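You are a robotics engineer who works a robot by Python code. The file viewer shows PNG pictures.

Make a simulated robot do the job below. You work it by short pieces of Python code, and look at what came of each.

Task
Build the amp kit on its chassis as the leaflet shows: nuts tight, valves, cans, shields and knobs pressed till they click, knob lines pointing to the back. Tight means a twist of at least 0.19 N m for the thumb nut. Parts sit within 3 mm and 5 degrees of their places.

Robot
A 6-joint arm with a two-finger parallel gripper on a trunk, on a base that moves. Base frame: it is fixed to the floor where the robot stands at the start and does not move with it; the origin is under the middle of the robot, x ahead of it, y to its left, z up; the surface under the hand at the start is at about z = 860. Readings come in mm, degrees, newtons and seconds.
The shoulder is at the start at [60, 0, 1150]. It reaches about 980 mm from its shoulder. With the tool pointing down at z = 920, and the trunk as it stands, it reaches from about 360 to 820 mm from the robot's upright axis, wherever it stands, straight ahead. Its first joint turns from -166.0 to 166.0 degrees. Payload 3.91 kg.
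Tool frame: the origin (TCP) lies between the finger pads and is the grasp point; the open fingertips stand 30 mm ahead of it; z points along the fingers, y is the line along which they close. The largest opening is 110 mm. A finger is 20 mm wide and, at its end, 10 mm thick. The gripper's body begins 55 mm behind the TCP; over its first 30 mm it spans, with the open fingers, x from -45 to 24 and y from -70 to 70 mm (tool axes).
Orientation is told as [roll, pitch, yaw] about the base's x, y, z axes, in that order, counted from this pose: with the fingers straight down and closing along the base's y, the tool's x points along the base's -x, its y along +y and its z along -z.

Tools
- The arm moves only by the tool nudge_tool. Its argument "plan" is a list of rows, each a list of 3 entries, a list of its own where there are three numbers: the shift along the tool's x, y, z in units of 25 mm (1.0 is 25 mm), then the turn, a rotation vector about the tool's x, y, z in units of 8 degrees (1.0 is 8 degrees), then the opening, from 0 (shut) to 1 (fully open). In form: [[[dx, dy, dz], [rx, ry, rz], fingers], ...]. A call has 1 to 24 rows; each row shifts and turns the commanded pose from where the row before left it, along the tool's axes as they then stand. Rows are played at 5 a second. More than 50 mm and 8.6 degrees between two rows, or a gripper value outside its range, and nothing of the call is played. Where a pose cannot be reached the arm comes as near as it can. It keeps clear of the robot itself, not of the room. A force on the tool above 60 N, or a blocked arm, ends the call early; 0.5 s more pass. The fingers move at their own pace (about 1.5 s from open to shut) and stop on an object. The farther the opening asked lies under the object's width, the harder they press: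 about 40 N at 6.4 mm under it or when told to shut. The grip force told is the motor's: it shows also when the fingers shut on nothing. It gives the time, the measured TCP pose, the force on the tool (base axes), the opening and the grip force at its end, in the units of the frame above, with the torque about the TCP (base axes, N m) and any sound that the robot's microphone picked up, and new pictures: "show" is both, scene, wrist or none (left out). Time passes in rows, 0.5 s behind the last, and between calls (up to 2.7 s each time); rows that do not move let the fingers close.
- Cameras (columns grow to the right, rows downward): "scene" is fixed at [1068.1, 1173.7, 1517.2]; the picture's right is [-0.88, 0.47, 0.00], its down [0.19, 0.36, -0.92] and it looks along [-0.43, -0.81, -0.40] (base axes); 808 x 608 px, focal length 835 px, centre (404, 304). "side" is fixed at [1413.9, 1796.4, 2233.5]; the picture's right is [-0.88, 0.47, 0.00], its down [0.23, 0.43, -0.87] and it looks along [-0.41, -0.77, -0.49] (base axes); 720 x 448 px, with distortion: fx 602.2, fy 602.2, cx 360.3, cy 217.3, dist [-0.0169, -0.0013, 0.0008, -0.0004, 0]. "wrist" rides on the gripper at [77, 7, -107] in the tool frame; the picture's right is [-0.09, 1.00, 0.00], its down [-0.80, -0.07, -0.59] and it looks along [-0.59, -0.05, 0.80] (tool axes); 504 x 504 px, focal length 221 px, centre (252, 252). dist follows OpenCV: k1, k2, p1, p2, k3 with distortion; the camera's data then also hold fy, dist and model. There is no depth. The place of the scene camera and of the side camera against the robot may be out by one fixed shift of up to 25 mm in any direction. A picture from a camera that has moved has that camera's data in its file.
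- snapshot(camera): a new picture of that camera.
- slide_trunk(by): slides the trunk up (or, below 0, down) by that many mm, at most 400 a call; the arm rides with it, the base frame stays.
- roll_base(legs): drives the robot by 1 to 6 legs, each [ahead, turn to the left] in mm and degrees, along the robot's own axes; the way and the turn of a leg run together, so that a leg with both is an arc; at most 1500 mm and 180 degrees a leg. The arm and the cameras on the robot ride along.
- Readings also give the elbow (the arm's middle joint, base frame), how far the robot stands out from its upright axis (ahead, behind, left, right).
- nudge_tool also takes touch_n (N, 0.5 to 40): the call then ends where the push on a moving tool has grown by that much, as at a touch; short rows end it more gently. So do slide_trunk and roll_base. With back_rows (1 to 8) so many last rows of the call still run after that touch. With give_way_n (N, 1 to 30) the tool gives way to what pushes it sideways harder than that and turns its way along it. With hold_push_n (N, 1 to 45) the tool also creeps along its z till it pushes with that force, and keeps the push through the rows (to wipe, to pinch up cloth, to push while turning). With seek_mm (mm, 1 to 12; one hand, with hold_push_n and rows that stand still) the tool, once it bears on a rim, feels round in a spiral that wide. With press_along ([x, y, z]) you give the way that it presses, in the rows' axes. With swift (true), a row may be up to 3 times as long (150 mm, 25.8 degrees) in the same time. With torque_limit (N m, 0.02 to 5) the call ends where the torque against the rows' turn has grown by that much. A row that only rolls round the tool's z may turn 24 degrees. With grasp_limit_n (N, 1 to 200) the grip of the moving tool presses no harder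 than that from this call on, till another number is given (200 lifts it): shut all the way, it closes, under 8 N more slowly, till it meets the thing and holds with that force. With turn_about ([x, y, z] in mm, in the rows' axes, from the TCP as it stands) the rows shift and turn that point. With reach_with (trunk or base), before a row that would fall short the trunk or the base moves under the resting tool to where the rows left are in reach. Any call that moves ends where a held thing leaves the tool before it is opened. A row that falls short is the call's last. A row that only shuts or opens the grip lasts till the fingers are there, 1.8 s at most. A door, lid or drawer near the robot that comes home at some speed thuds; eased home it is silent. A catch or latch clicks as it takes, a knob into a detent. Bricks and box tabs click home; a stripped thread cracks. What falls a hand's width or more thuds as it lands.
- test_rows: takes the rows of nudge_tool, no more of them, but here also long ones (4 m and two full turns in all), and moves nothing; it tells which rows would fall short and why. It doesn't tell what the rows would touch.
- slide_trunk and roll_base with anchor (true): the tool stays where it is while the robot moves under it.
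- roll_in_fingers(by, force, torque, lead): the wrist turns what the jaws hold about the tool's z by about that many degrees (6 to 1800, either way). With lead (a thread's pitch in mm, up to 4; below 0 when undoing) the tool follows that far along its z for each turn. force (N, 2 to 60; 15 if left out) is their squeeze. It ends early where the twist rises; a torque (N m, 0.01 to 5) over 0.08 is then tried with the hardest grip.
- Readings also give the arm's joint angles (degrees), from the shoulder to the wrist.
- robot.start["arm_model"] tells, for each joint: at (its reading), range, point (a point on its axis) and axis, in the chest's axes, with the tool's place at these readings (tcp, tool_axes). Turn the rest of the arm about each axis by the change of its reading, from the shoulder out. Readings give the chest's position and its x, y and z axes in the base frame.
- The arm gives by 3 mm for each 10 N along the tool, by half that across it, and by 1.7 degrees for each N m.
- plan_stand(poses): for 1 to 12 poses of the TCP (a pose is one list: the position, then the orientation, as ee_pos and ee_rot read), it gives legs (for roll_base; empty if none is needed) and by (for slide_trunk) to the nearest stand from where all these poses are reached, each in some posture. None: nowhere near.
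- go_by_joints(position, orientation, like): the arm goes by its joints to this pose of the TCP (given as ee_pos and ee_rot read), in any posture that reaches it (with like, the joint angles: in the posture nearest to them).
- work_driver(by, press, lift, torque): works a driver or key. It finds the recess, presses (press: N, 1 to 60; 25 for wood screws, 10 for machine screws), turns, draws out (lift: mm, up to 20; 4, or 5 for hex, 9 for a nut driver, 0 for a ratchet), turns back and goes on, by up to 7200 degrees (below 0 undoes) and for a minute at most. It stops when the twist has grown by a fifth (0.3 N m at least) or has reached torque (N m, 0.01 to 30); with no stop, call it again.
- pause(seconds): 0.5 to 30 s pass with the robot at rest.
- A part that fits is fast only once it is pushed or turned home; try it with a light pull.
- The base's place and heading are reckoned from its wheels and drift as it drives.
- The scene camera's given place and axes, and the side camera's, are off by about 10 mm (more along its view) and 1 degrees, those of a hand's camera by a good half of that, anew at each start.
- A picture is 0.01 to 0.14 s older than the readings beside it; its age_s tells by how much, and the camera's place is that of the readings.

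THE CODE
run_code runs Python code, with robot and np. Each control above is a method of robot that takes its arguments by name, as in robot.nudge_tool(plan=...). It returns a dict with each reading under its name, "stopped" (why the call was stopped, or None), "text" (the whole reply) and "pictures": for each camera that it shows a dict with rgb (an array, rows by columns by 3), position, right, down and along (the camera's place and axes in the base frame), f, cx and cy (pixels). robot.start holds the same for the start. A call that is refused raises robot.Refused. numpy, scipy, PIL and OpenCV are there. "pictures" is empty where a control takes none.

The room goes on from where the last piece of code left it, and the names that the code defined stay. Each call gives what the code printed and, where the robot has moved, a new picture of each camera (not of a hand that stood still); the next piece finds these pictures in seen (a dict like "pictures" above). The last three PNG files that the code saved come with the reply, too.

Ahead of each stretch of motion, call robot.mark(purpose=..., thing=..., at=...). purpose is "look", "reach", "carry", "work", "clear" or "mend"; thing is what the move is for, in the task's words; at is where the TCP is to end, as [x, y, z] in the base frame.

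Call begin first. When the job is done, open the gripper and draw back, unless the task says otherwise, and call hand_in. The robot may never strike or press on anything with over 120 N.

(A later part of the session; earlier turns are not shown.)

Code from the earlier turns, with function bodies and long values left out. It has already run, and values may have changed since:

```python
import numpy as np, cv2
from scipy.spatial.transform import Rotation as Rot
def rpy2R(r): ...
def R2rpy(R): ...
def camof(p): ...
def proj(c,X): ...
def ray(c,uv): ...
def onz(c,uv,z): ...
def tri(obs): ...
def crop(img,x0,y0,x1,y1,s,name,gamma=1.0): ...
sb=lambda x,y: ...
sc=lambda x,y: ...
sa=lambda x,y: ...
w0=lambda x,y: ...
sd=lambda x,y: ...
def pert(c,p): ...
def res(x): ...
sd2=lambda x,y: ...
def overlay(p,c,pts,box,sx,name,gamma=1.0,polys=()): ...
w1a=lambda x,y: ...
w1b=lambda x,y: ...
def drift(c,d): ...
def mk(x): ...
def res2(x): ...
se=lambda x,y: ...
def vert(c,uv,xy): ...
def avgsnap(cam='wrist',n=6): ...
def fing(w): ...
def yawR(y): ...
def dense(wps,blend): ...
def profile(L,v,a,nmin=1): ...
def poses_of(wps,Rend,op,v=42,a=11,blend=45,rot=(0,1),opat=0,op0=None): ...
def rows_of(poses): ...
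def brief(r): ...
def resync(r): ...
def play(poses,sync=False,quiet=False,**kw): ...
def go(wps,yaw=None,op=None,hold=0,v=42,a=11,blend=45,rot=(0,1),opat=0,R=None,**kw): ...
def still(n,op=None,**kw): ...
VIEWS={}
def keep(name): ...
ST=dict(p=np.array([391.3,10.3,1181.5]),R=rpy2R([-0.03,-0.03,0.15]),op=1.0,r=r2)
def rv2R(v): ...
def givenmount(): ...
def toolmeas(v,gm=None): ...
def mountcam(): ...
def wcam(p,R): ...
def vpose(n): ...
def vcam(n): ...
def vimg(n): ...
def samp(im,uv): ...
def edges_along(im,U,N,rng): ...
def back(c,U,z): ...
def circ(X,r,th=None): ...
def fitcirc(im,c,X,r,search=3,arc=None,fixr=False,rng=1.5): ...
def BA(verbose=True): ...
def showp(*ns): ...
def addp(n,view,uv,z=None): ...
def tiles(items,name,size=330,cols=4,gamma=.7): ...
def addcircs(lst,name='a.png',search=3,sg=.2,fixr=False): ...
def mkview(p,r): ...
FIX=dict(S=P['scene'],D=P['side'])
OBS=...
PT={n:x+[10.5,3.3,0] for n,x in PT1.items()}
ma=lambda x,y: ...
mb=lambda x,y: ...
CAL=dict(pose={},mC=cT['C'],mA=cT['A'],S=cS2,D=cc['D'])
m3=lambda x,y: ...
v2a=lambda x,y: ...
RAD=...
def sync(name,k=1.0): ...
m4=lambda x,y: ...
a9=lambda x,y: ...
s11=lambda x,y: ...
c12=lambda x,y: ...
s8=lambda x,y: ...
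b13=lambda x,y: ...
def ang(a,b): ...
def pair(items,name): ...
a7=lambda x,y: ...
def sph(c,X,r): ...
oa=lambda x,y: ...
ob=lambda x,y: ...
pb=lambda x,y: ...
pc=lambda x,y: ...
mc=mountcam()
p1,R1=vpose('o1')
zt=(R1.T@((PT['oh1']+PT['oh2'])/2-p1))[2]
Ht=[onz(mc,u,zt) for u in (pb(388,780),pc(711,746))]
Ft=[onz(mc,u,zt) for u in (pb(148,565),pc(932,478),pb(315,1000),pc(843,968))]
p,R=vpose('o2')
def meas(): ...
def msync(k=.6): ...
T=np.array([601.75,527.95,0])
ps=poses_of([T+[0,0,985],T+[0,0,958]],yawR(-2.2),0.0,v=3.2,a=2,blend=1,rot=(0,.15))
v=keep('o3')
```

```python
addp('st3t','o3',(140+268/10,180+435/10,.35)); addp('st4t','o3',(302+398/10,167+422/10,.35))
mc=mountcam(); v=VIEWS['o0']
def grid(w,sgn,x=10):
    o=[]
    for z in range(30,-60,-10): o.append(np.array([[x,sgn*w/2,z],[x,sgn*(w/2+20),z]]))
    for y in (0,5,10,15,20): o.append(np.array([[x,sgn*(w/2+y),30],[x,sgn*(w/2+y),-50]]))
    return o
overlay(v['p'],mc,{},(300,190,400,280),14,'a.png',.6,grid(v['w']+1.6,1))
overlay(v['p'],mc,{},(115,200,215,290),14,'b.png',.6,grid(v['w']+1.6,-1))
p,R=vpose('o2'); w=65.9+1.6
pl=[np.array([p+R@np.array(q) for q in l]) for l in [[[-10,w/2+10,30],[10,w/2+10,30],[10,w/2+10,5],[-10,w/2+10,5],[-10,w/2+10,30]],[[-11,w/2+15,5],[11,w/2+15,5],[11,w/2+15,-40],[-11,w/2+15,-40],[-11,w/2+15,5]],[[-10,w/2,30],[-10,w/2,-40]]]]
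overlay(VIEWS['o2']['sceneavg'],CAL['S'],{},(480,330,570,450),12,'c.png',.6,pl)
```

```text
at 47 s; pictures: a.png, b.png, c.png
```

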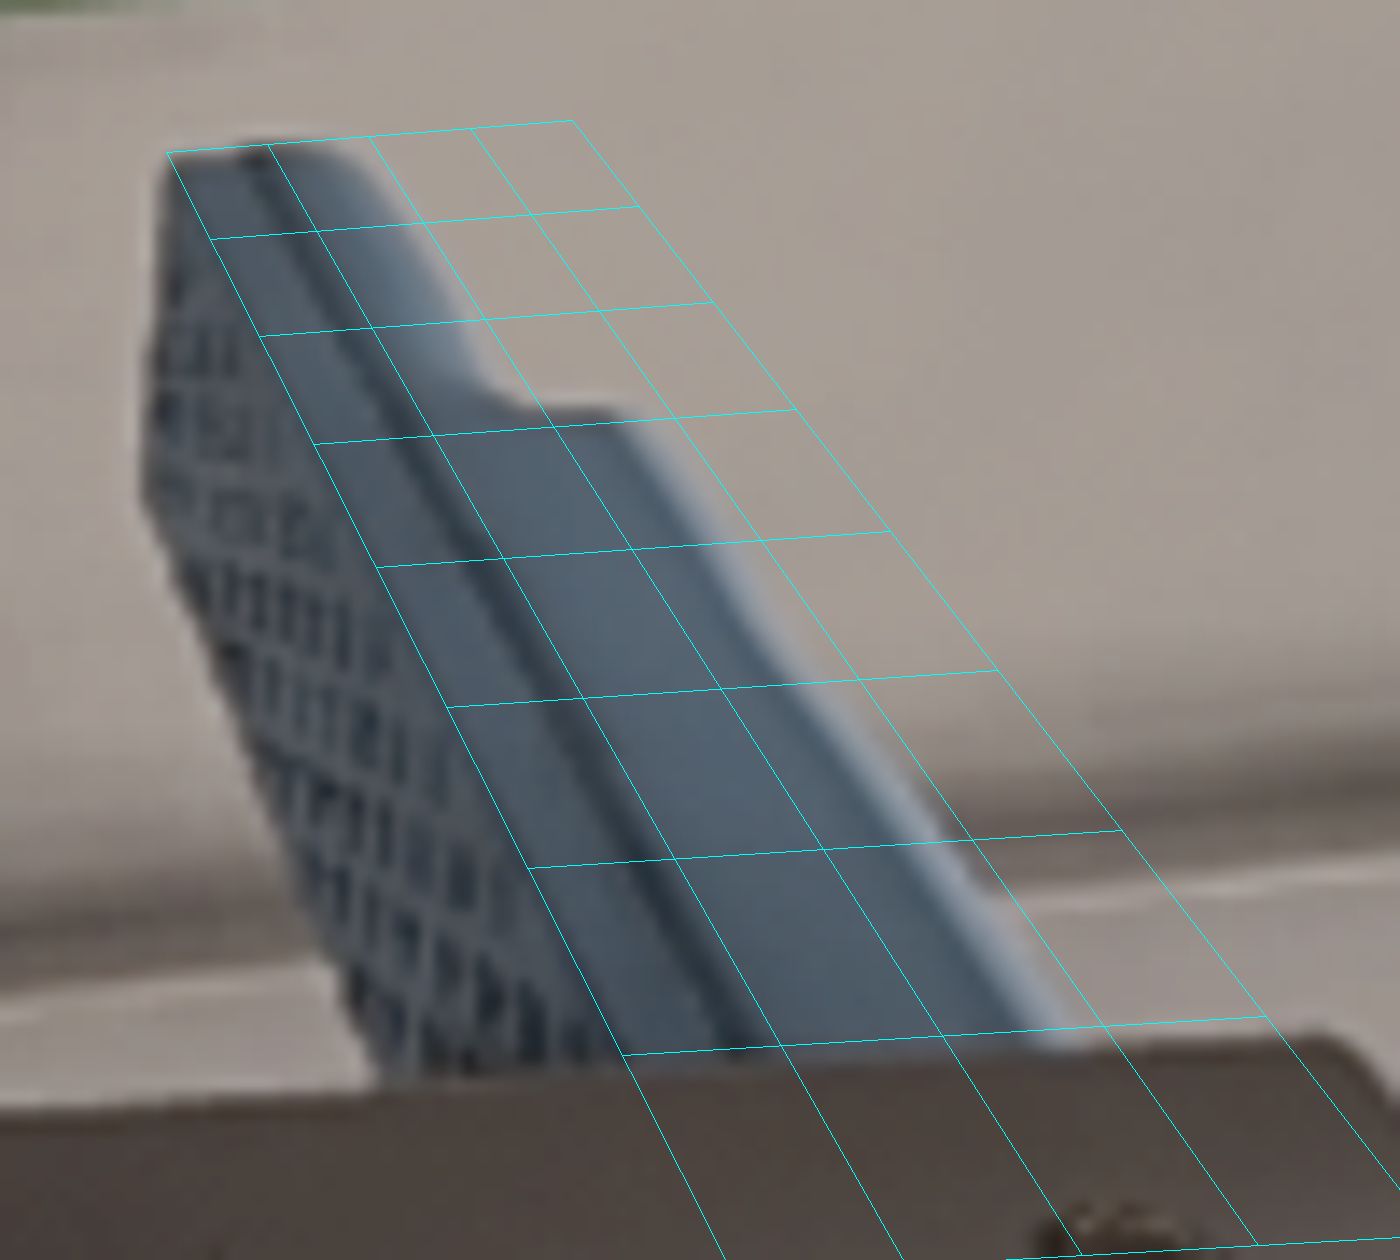

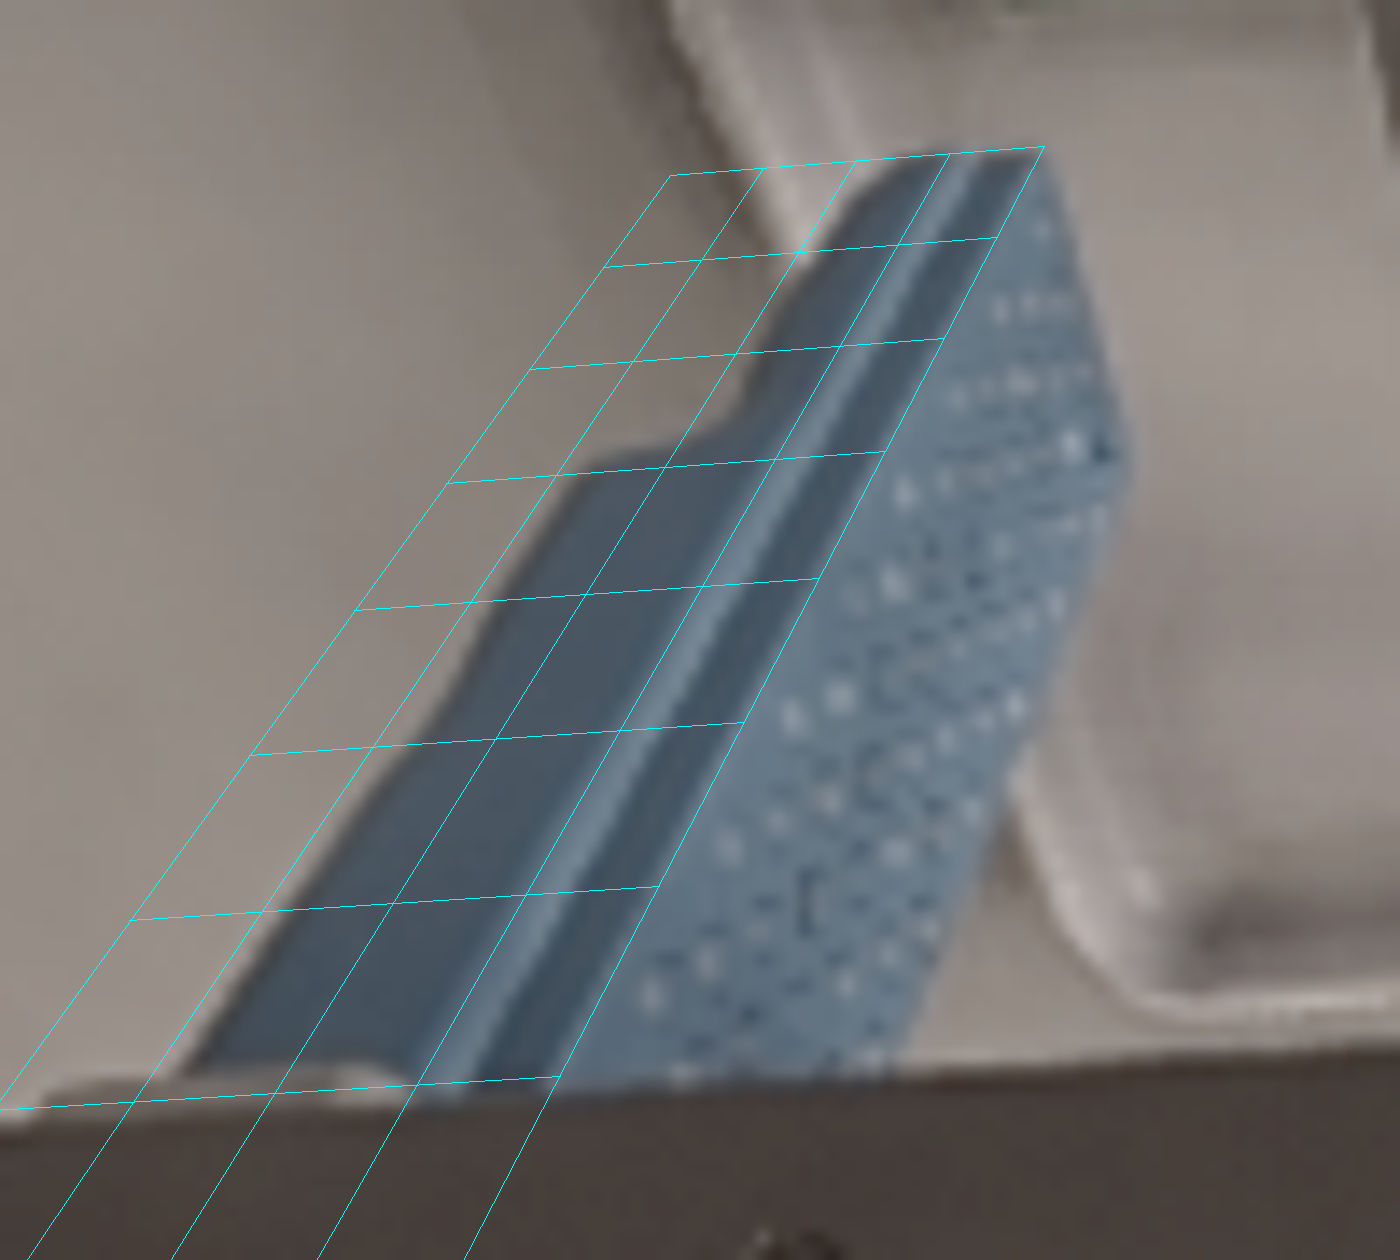

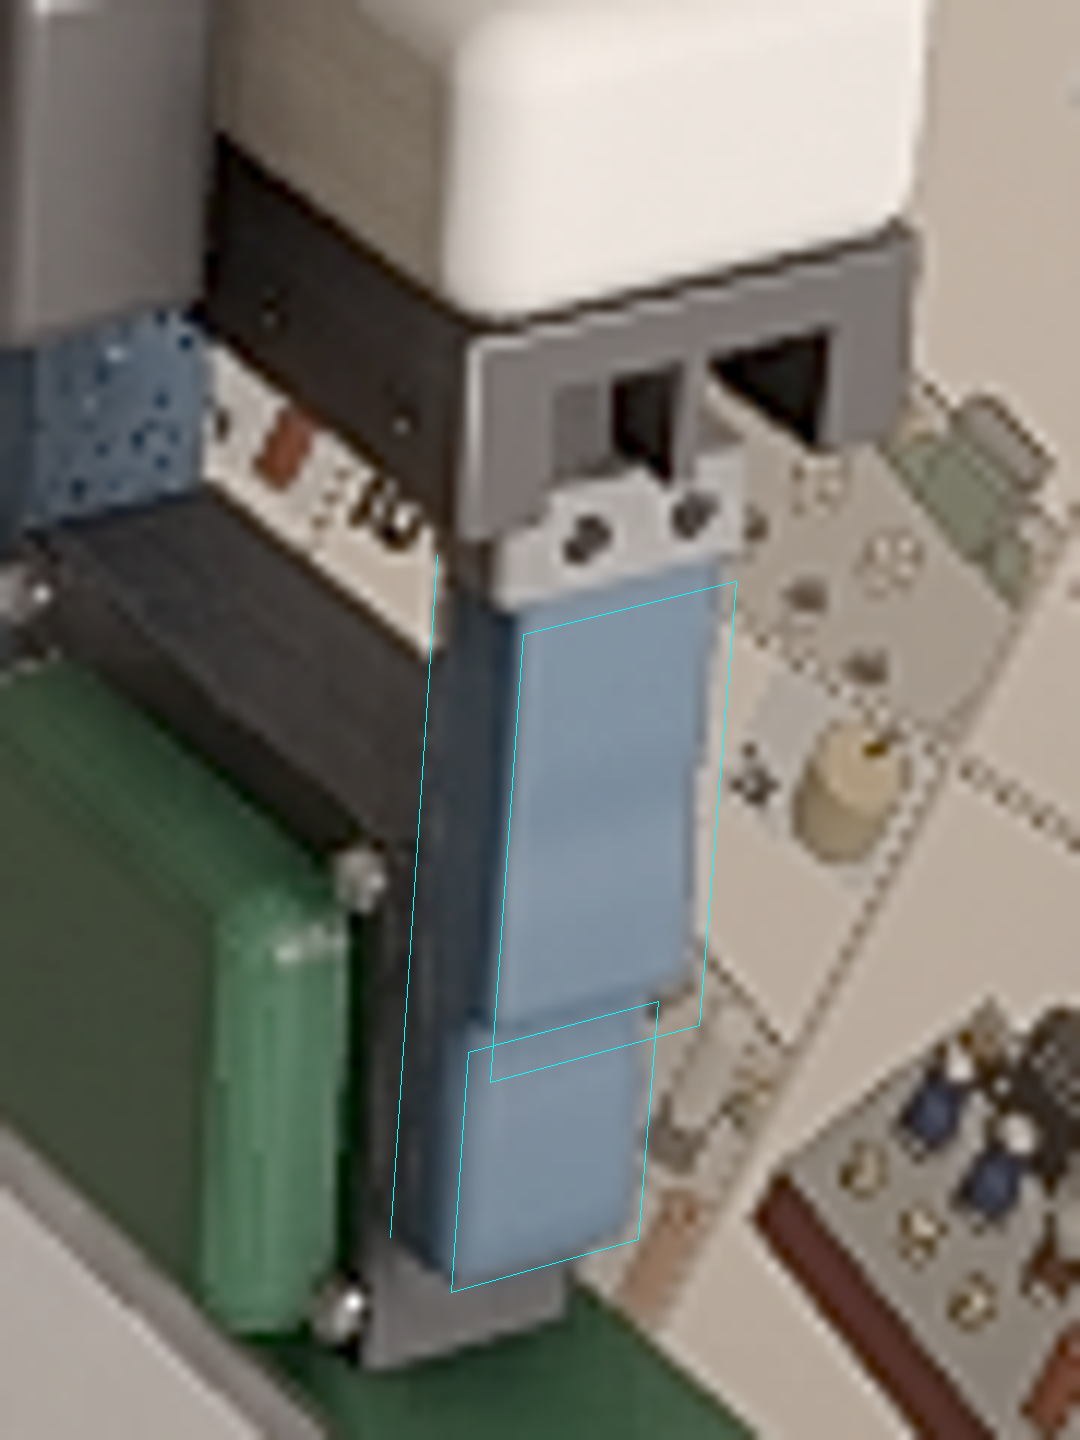

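```python
BA(False)
SA=avgsnap('scene',8); FIX['S2']=SA
crop(SA['rgb'],272,222,412,342,11,'a.png',0.7)
crop(VIEWS['o0']['rgb'],95,0,504,130,4,'b.png',0.7)
crop(VIEWS['m0']['rgb'],0,0,400,90,4,'c.png',0.7)
```

```text
at 47 s; pictures: a.png, b.png, c.png
```

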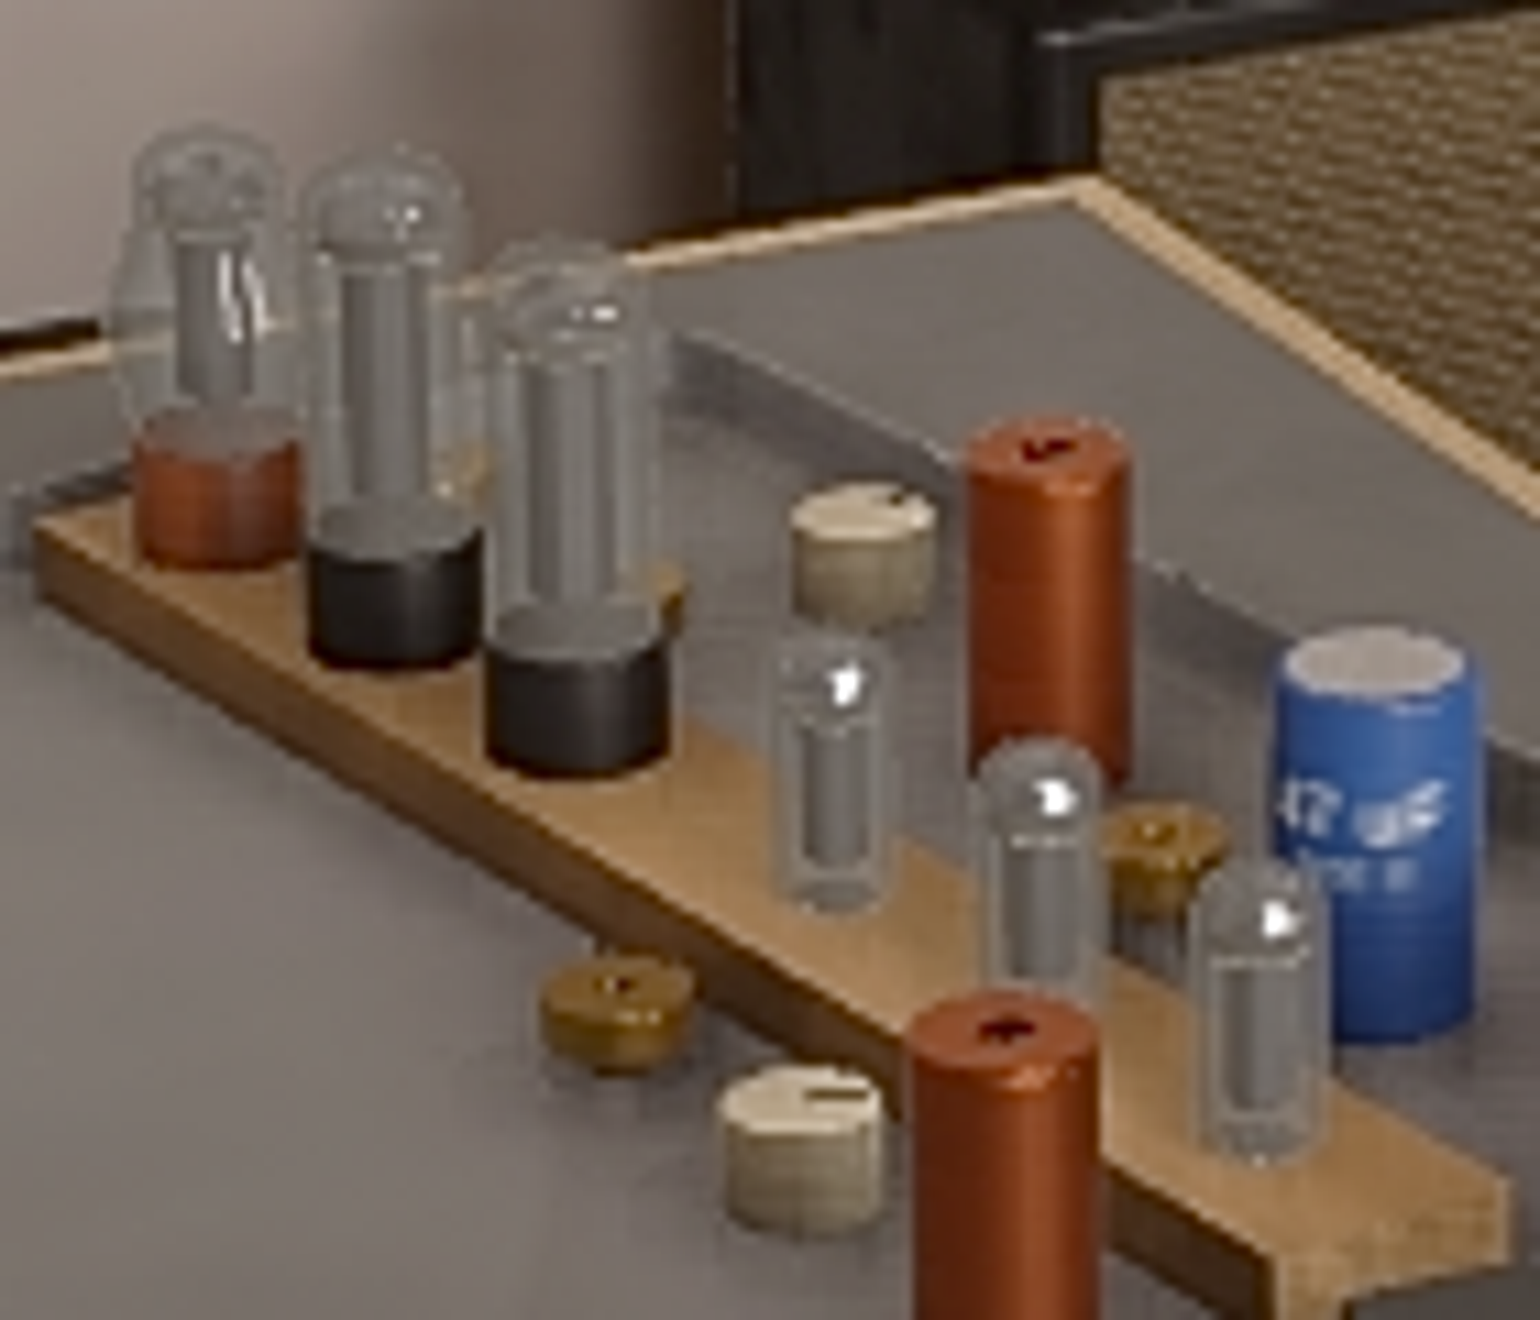

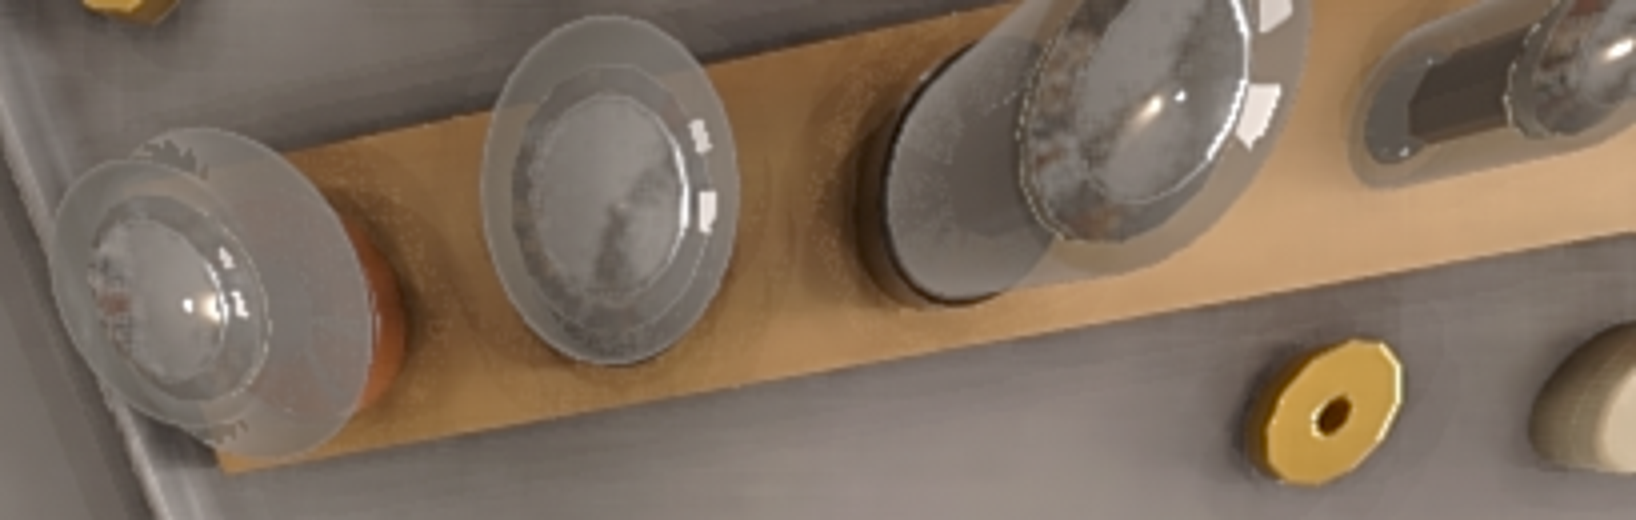

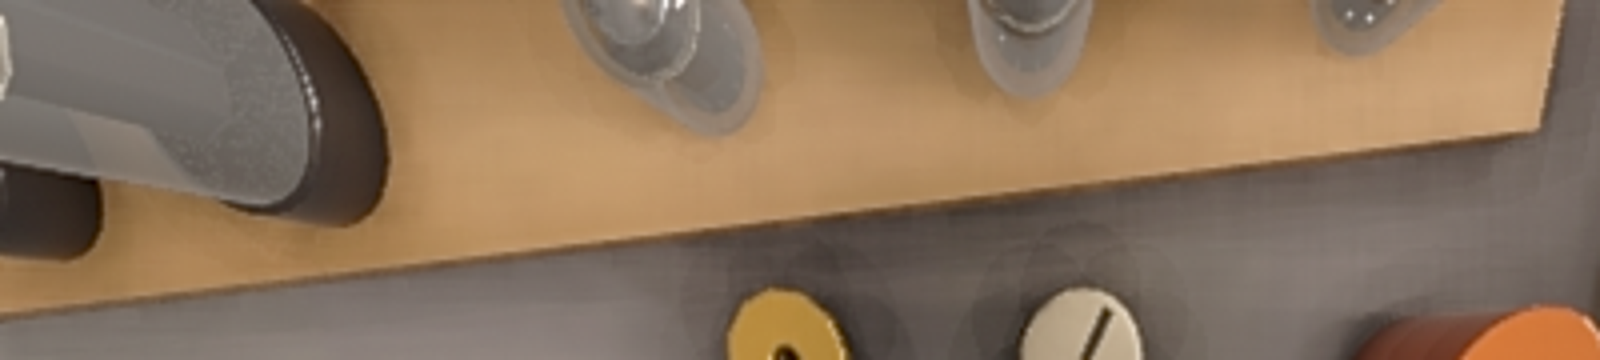

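```python
t11=lambda x,y:(272+x/11,222+y/11); S_=CAL['S']
rk3=tri([(vcam('o0'),(95+222/4,473/4)),(S_,t11(33,522))]); print(rk3,PT['rk1'],PT['rk2'])
eu=(PT['rk2']-rk3)[:2]; eu/=np.linalg.norm(eu); en=np.array([eu[1],-eu[0]]); wr=abs((PT['rk2']-PT['rk1'])[:2]@en); print('rack yaw',ang(rk3,PT['rk2']),wr)
c0=PT['rk2'][:2]-en*wr/2
def oncl(uv):
    d=ray(S_,uv); t=((c0-S_['C'][:2])@en)/(d[:2]@en); return S_['C']+t*d
VAL={}
for n,us in dict(rect=[(220,540),(219,434),(207,122),(212,300)],pw1=[(396,640),(395,528),(384,148)],pw2=[(580,742),(578,630),(566,237)],pre1=[(836,893),(831,635)],pre2=[(1045,1000),(1040,737)],pre3=[(1262,1140),(1261,862)]).items():
    q=[oncl(t11(*u)) for u in us]; VAL[n]=np.mean(q,0)[:2]; print(n,np.array(q).round(1).tolist(),(VAL[n]-c0)@eu)
PROF=dict(rect=[(882,16.5),(904,16.5),(928,20.5),(950,14.5),(960,10)],pw=[(882,17),(904,17),(904,15.5),(958,15.5),(968,11)],pre=[(883,10.5),(920,10.5),(927,7.5)])
def valpolys():
    return [circ([*VAL[n],z],r) for n in VAL for z,r in PROF[n.rstrip('123')]]
overlay(VIEWS['o0']['p'],vcam('o0'),{},(95,0,504,130),4,'b.png',.7,valpolys())
overlay(VIEWS['m0']['p'],vcam('m0'),{},(0,0,400,90),4,'c.png',.7,valpolys())
overlay(FIX['S2'],S_,{},(272,222,412,342),10,'a.png',.7,valpolys())
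```

```text
[ 569.61 -330.47  880.56] [461.69  42.49 881.16] [505.97  50.34 881.97]
rack yaw 9.486887535668055 44.97179826244108
rect [[542.7, -305.6, 880.9], [542.4, -303.9, 902.3], [542.1, -302.3, 962.8], [542.4, -303.9, 928.3]] -355.4050002699227
pw1 [[532.5, -244.8, 881.3], [532.3, -243.4, 903.3], [531.9, -241.4, 975.2]] -293.88312984570814
pw2 [[522.4, -184.6, 882.2], [522.3, -184.0, 903.5], [522.2, -183.2, 975.8]] -233.7795043539304
pre1 [[509.3, -106.2, 881.7], [509.3, -105.8, 928.6]] -154.756996394822
pre2 [[499.3, -46.1, 884.2], [499.4, -46.5, 930.6]] -94.23792971335318
pre3 [[489.5, 12.6, 881.6], [489.5, 12.6, 929.7]] -34.534421747209535
at 47 s; pictures: b.png, c.png, a.png
```

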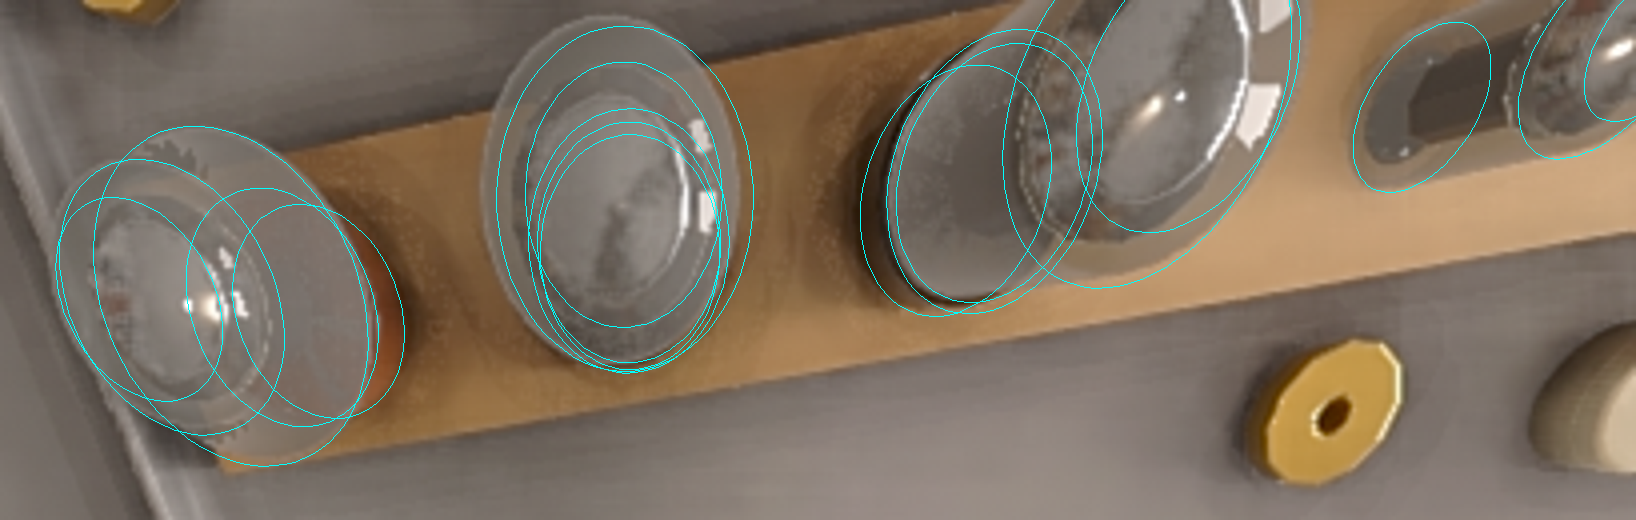

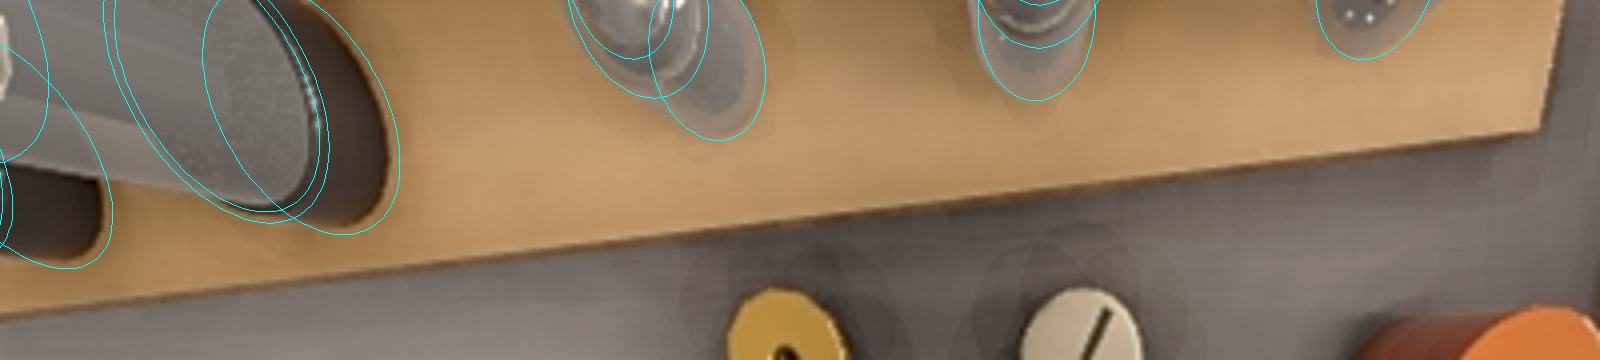

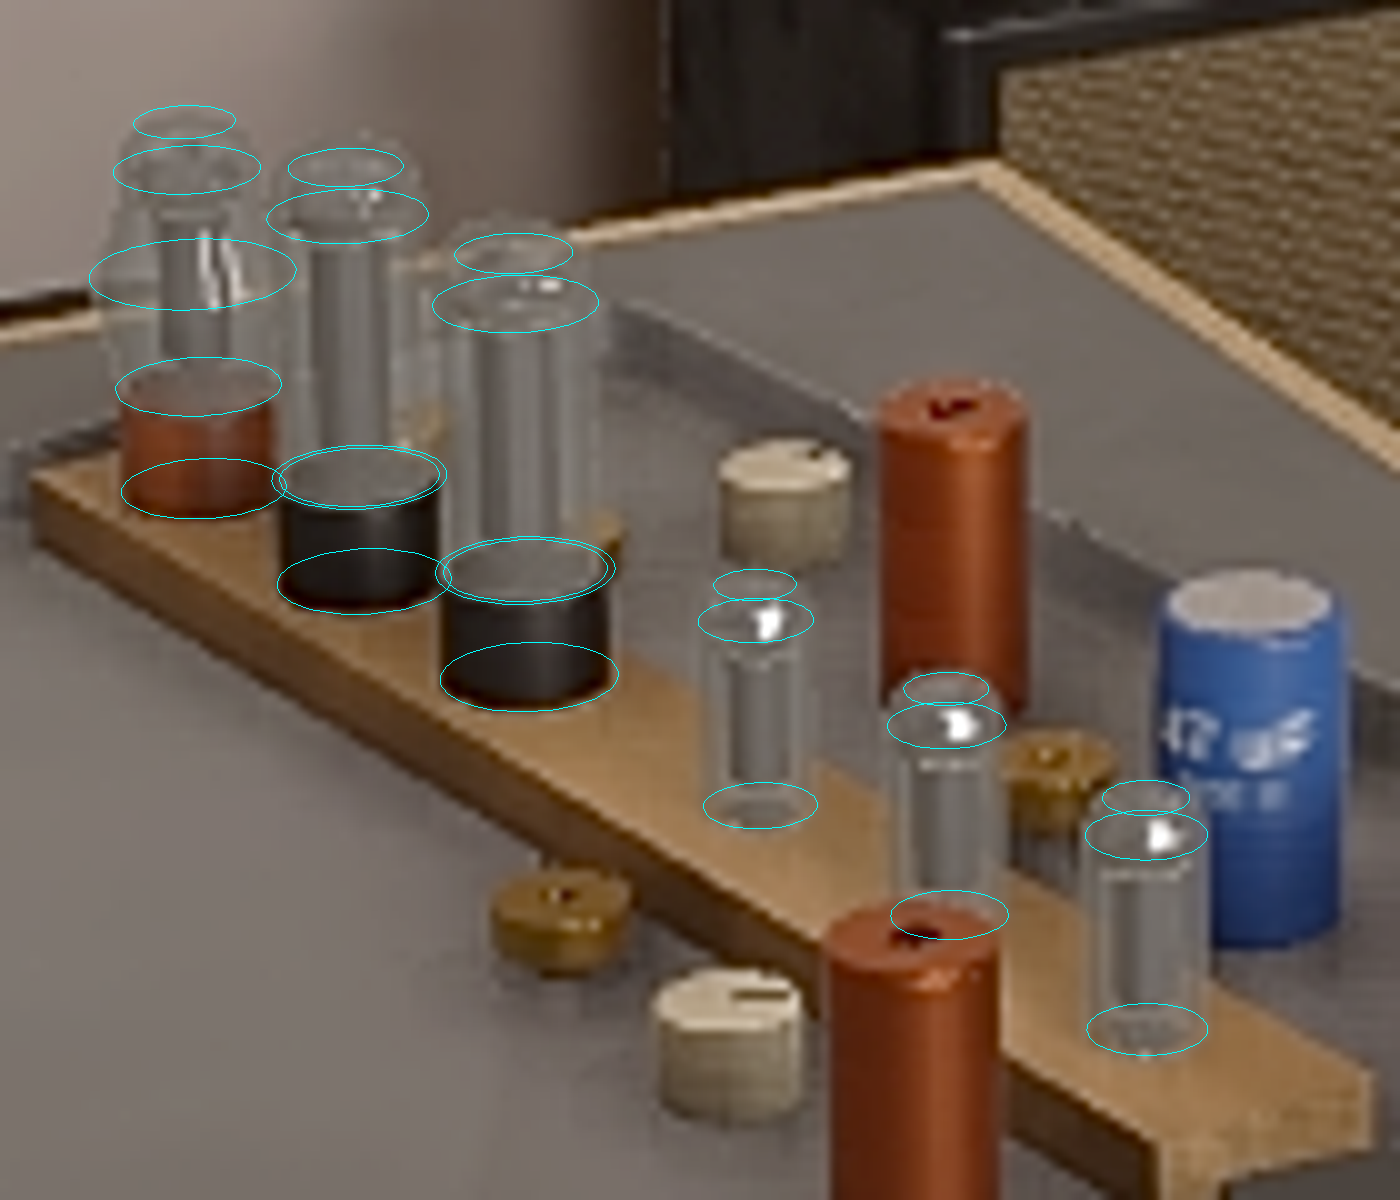

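```python
VAL=dict(rect=np.array([541.8,-304.]),pw1=np.array([531.5,-244.7]),pw2=np.array([521.5,-184.7]),pre1=np.array([508.7,-106.3]),pre2=np.array([498.8,-47.]),pre3=np.array([489,12.4]))
def boxpts(c,yaw,hx,hy,z,step=4):
    xs=np.linspace(-hx,hx,max(2,int(2*hx/step)+1)); ys=np.linspace(-hy,hy,max(2,int(2*hy/step)+1))
    q=np.array([(x,y) for x in xs for y in ys if abs(abs(x)-hx)<1e-6 or abs(abs(y)-hy)<1e-6 or abs(x)<step/2])
    Rz=rv2R([0,0,yaw])[:2,:2]; q=q@Rz.T+c[:2]; return np.c_[q,np.zeros(len(q)),np.full(len(q),z)]
SHAPE=dict(rect=[(20.5,938),(14.5,964)],pw=[(16.2,905),(15.7,977)],pre=[(10.5,931)],sh=[(14.8,927)],can=[(17.5,927)],kn=[(13,883)],nut=[(13,879)])
def cyl(kind,xy,dz=0): return np.array([[xy[0],xy[1],r,z+dz] for r,z in SHAPE[kind]])
OBST={n:cyl(n.rstrip('123'),VAL[n]) for n in VAL}
for n in('shA','shB','shC'): OBST[n]=cyl('sh',PT[n])
for n in('can1','can2','kn1','kn2','kn3','nut1','nut2','nut3','nut4'): OBST[n]=cyl(n[:-1],PT[n])
OBST['rack']=boxpts(c0-eu*193,9.49,22.5,193,882)
cy=-2.13
mcx=(PT['st1t']+PT['st2t'])/2; ocx=(PT['st3t']+PT['st4t'])/2
OBST['mains']=np.vstack([boxpts(mcx,cy,14,42.3,989.5,2),boxpts(mcx,cy,28,37,983)])
OBST['output']=np.vstack([boxpts(ocx,cy,11.5,33,973.5,2),boxpts(ocx,cy,23,28.5,968)])
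for n in('oct1','oct2','oct3'): OBST[n]=np.array([[*PT[n][:2],17,930]])
for n in('cl1','cl2'): OBST[n]=np.array([[*PT[n][:2],21,926]])
for n in('nov1','nov2','nov3'): OBST[n]=np.array([[*PT[n][:2],13.5,931]])
for n in('st1t','st2t','st3t','st4t'): OBST[n]=np.array([[*PT[n][:2],3,935]])
for n in('sh1t','sh2t','sh3t'): OBST[n]=np.array([[*PT[n][:2],3.2,931]])
OBST['chassis']=boxpts((PT['chBL']+PT['chFR'])/2,cy,120,210,915,8)
OBST['leaflet']=np.array([[*(a+(b-a)*t)[:2],0,(a+(b-a)*t)[2]] for s_ in np.linspace(0,1,30) for a,b in [(PT['lfBL']+(np.array([478,640,863])-PT['lfBL'])*s_,PT['lfTL']+(PT['lfTR']-PT['lfTL'])*s_)] for t in np.linspace(0,1,20)])
def hand(w,held=None):
    h=w/2; B=[]
    for s_ in(1,-1):
        B+=[('tip',-10,10,*sorted([s_*h,s_*(h+10)]),30),('finger',-11,11,*sorted([s_*h,s_*(h+15)]),1),('carrier',-12.5,12.5,*sorted([s_*h,s_*(h+15)]),-42)]
    B+=[('body',-24,24,-62,62,-55),('box',-45,-24,-25,25,-55),('flange',-45,42,-70,70,-85),('cam',40,110,-25,40,-103)]
    if held: B.append(('held',-held[0],held[0],-held[0],held[0],held[1]))
    return B
def clear(poses,w=None,skip=(),held=None,top=3,sub=4,start=None):
    out={}; prev=start or (ST['p'],ST['R']); seq=[]
    for p,R,o in poses:
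        rv=Rot.from_matrix(prev[1].T@R).as_rotvec()
        for t in np.arange(1,sub+1)/sub: seq.append((prev[0]+(p-prev[0])*t,prev[1]@Rot.from_rotvec(rv*t).as_matrix(),o))
        prev=(p,R)
    for n,O in OBST.items():
        if n in skip: continue
        for p,R,o in seq:
            q=(np.c_[O[:,:2],np.full(len(O),p[2])]-p)@R
            for b,x0,x1,y0,y1,zb in hand(o*110 if w is None else w,held):
                dh=np.hypot(np.maximum(np.maximum(x0-q[:,0],q[:,0]-x1),0),np.maximum(np.maximum(y0-q[:,1],q[:,1]-y1),0))-O[:,2]; dz=p[2]-zb-O[:,3]
                d=np.where((dh>0)&(dz>0),np.hypot(dh,dz),np.maximum(dh,dz)).min()
                if d<out.get(n,(1e9,))[0]: out[n]=(round(float(d),1),b,p.round(0).tolist())
    return sorted([(v,n) for n,v in out.items()])[:top]
def at(p,yaw,w,skip=(),top=2,held=None):
    P_=np.array(p,float); R=yawR(yaw); return [(n,v[0],v[1]) for v,n in clear([(P_,R,w/110)],skip=skip,top=top,sub=1,start=(P_,R),held=held)]
for n in('nut1','nut2','nut3','nut4'):
    for y in(40,9.5,-20,-50,-80,-110,-140,-170.5): print(n,y,at([*PT[n][:2],897.5],y,38,skip=(n,)))
showp('nut1','nut2','nut3','nut4','st1t','st2t','st3t','st4t')
```

```text
nut1 40 [('rect', -1.0, 'box'), ('rack', 14.1, 'tip')]
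nut1 9.5 [('rect', -3.1, 'box'), ('pw1', 5.5, 'flange')]
nut1 -20 [('rect', 1.0, 'body'), ('rack', 11.5, 'tip')]
nut1 -50 [('rect', -11.5, 'body'), ('rack', 4.6, 'tip')]
nut1 -80 [('rect', -11.5, 'body'), ('rack', 5.4, 'tip')]
nut1 -110 [('rack', 4.6, 'tip'), ('rect', 6.2, 'body')]
nut1 -140 [('rack', 14.1, 'tip'), ('rect', 18.6, 'flange')]
nut1 -170.5 [('pw1', 5.7, 'flange'), ('rect', 17.9, 'body')]
nut2 40 [('pw1', -14.4, 'box'), ('rect', -5.1, 'body')]
nut2 9.5 [('pw1', -10.9, 'box'), ('pw2', 5.5, 'flange')]
nut2 -20 [('pw1', -10.3, 'box'), ('rack', 5.3, 'tip')]
nut2 -50 [('pw1', -15.7, 'body'), ('rack', 0.0, 'tip')]
nut2 -80 [('pw1', -15.7, 'body'), ('rack', 0.0, 'tip')]
nut2 -110 [('pw1', -9.3, 'body'), ('rect', -6.6, 'body')]
nut2 -140 [('rect', -5.1, 'body'), ('rack', 4.9, 'tip')]
nut2 -170.5 [('pw1', 5.5, 'flange'), ('pw2', 5.5, 'flange')]
nut3 40 [('can1', 3.6, 'finger'), ('kn1', 16.4, 'tip')]
nut3 9.5 [('can1', 4.2, 'finger'), ('pw2', 8.5, 'flange')]
nut3 -20 [('can1', 6.1, 'finger'), ('shB', 10.3, 'finger')]
nut3 -50 [('kn1', 8.9, 'tip'), ('rack', 10.1, 'tip')]
nut3 -80 [('kn1', 6.8, 'tip'), ('rack', 11.1, 'tip')]
nut3 -110 [('kn1', 5.6, 'tip'), ('rack', 10.1, 'tip')]
nut3 -140 [('can1', 3.6, 'finger'), ('kn1', 16.4, 'tip')]
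nut3 -170.5 [('can1', 4.2, 'finger'), ('shB', 9.8, 'finger')]
nut4 40 [('rack', 0.0, 'tip'), ('pre1', 19.7, 'finger')]
nut4 9.5 [('pw2', 5.5, 'flange'), ('rack', 12.9, 'tip')]
nut4 -20 [('rack', 0.6, 'tip'), ('pw2', 10.6, 'flange')]
nut4 -50 [('rack', 0.0, 'tip'), ('pre1', 1.5, 'finger')]
nut4 -80 [('rack', 0.0, 'tip'), ('pre1', 1.5, 'finger')]
nut4 -110 [('rack', 0.0, 'tip'), ('pre1', 4.6, 'finger')]
nut4 -140 [('rack', 0.0, 'tip'), ('pre1', 19.7, 'finger')]
nut4 -170.5 [('pw2', 5.5, 'flange'), ('rack', 12.9, 'tip')]
nut1 [ 489.36 -332.47  878.07] sd [0.54 0.52 0.71] ['v0', 'v1', 'v2']
nut2 [ 483.54 -259.61  878.07] sd [0.52 0.45 0.71] ['v0', 'v1', 'v2']
nut3 [ 446.71 -111.46  878.09] sd [0.44 0.36 0.71] ['S', 'v0', 'D', 'v1', 'v2']
nut4 [553.54 -95.58 878.06] sd [0.34 0.23 0.7 ] ['S', 'v0', 'D', 'v1', 'm0', 'v2', 'm1', 'o0']
st1t [590.34 228.99 931.8 ] sd [0.35 0.43 0.69] ['S', 'v0', 'D', 'm6']
st2t [595.86 377.28 931.77] sd [0.33 0.33 0.69] ['S', 'D', 'v1', 'm6', 'o2']
st3t [599.09 463.38 931.77] sd [0.35 0.28 0.68] ['S', 'D', 'v1', 'm3', 'm4', 'o2', 'o3']
st4t [603.92 593.49 931.83] sd [0.41 0.34 0.69] ['S', 'D', 'o2', 'o3']
at 47 s; pictures: none, as the robot has not moved
```

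```python
def plan(wps,yaw=None,op=None,v=44,a=11,blend=45,rot=(0,1),opat=0,R=None):
    Rend=R if R is not None else (ST['R'] if yaw is None else yawR(yaw))
    for k in range(12):
        ps=poses_of(wps,Rend,ST['op'] if op is None else op,v,a,blend,rot,opat)
        if len(ps)<=24 or len(ps)>29: break
        v=min(49,v+1.5); a+=1.5
    return ps
ST['p'],ST['R']=toolmeas(VIEWS['o3'])
robot.mark(purpose='clear',thing='output transformer',at=[602,528,1040])
r=play([(ST['p']+[0,0,-1.0],ST['R'],0.0),(ST['p']+[0,0,-1.0],ST['R'],0.77)])
n=PT['nut4']
ps=plan([[602.3,528,1060],[n[0]+5,n[1]+30,1045],[n[0],n[1],990],[n[0],n[1],938]],yaw=9.5,op=.36,blend=[40,60,25],rot=(.2,.8),opat=.2)
print(len(ps),clear(ps,skip=('output',)),clear(ps[3:],top=2))
robot.mark(purpose='reach',thing='thumb nut',at=[n[0],n[1],897.5])
r=play(ps)
v=keep('n0')
overlay(v['p'],vcam('n0'),PT,(0,0,504,330),3,'a.png',0.7)
addcircs([('n0','nut4'),('n0','kn3')],name='c.png')
crop(v['rgb'],200,150,300,260,12,'b.png',.7)
```

```text
t 48.1 pos [602.6, 527.8, 962.2] rot [0.0, 0.1, -2.4] F [0.8, -0.2, -0.2] T [-0.04, -0.02, 0.02] w 85.1 ff 0.1 stop None
   > joints allow a turn about the tool's z of: [140.0, -200.0]
   cmd [602.44 527.87 962.26] meas-cmd [ 0.16 -0.07 -0.06] drot [ 0.07 -0.03 -0.09] J [-30.6, 47.8, 0.0, 84.9, 0.1, 47.4, 33.1] chest z 1149.9
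22 [((9.2, 'tip', [602.0, 528.0, 964.0]), 'st3t'), ((10.3, 'tip', [602.0, 528.0, 965.0]), 'st4t'), ((21.7, 'body', [554.0, -96.0, 938.0]), 'pw2')] [((4.5, 'tip', [602.0, 523.0, 1006.0]), 'output'), ((20.3, 'tip', [602.0, 525.0, 984.0]), 'st3t')]
t 53.7 pos [554.2, -96.5, 937.2] rot [0.2, -0.2, 9.7] F [0.5, 1.0, 0.3] T [0.0, 0.04, 0.0] w 39.6 ff 0.0 stop None
   > joints allow a turn about the tool's z of: [210.0, -130.0]
   cmd [553.54 -95.58 938.  ] meas-cmd [ 0.66 -0.92 -0.8 ] drot [ 0.2 -0.2  0.2] J [32.6, 45.0, 0.0, 96.1, 0.6, 38.8, -42.7] chest z 1149.8
n0 nut4 [553.49 -96.12 878.06] d [-0.06 -0.55] r 12.66 res 0.11
n0 kn3 [548.82 -32.45 882.68] d [-0.12 -0.51] r 12.73 res 0.11
at 54 s; pictures: scene, wrist, side, a.png, c.png, b.png
```

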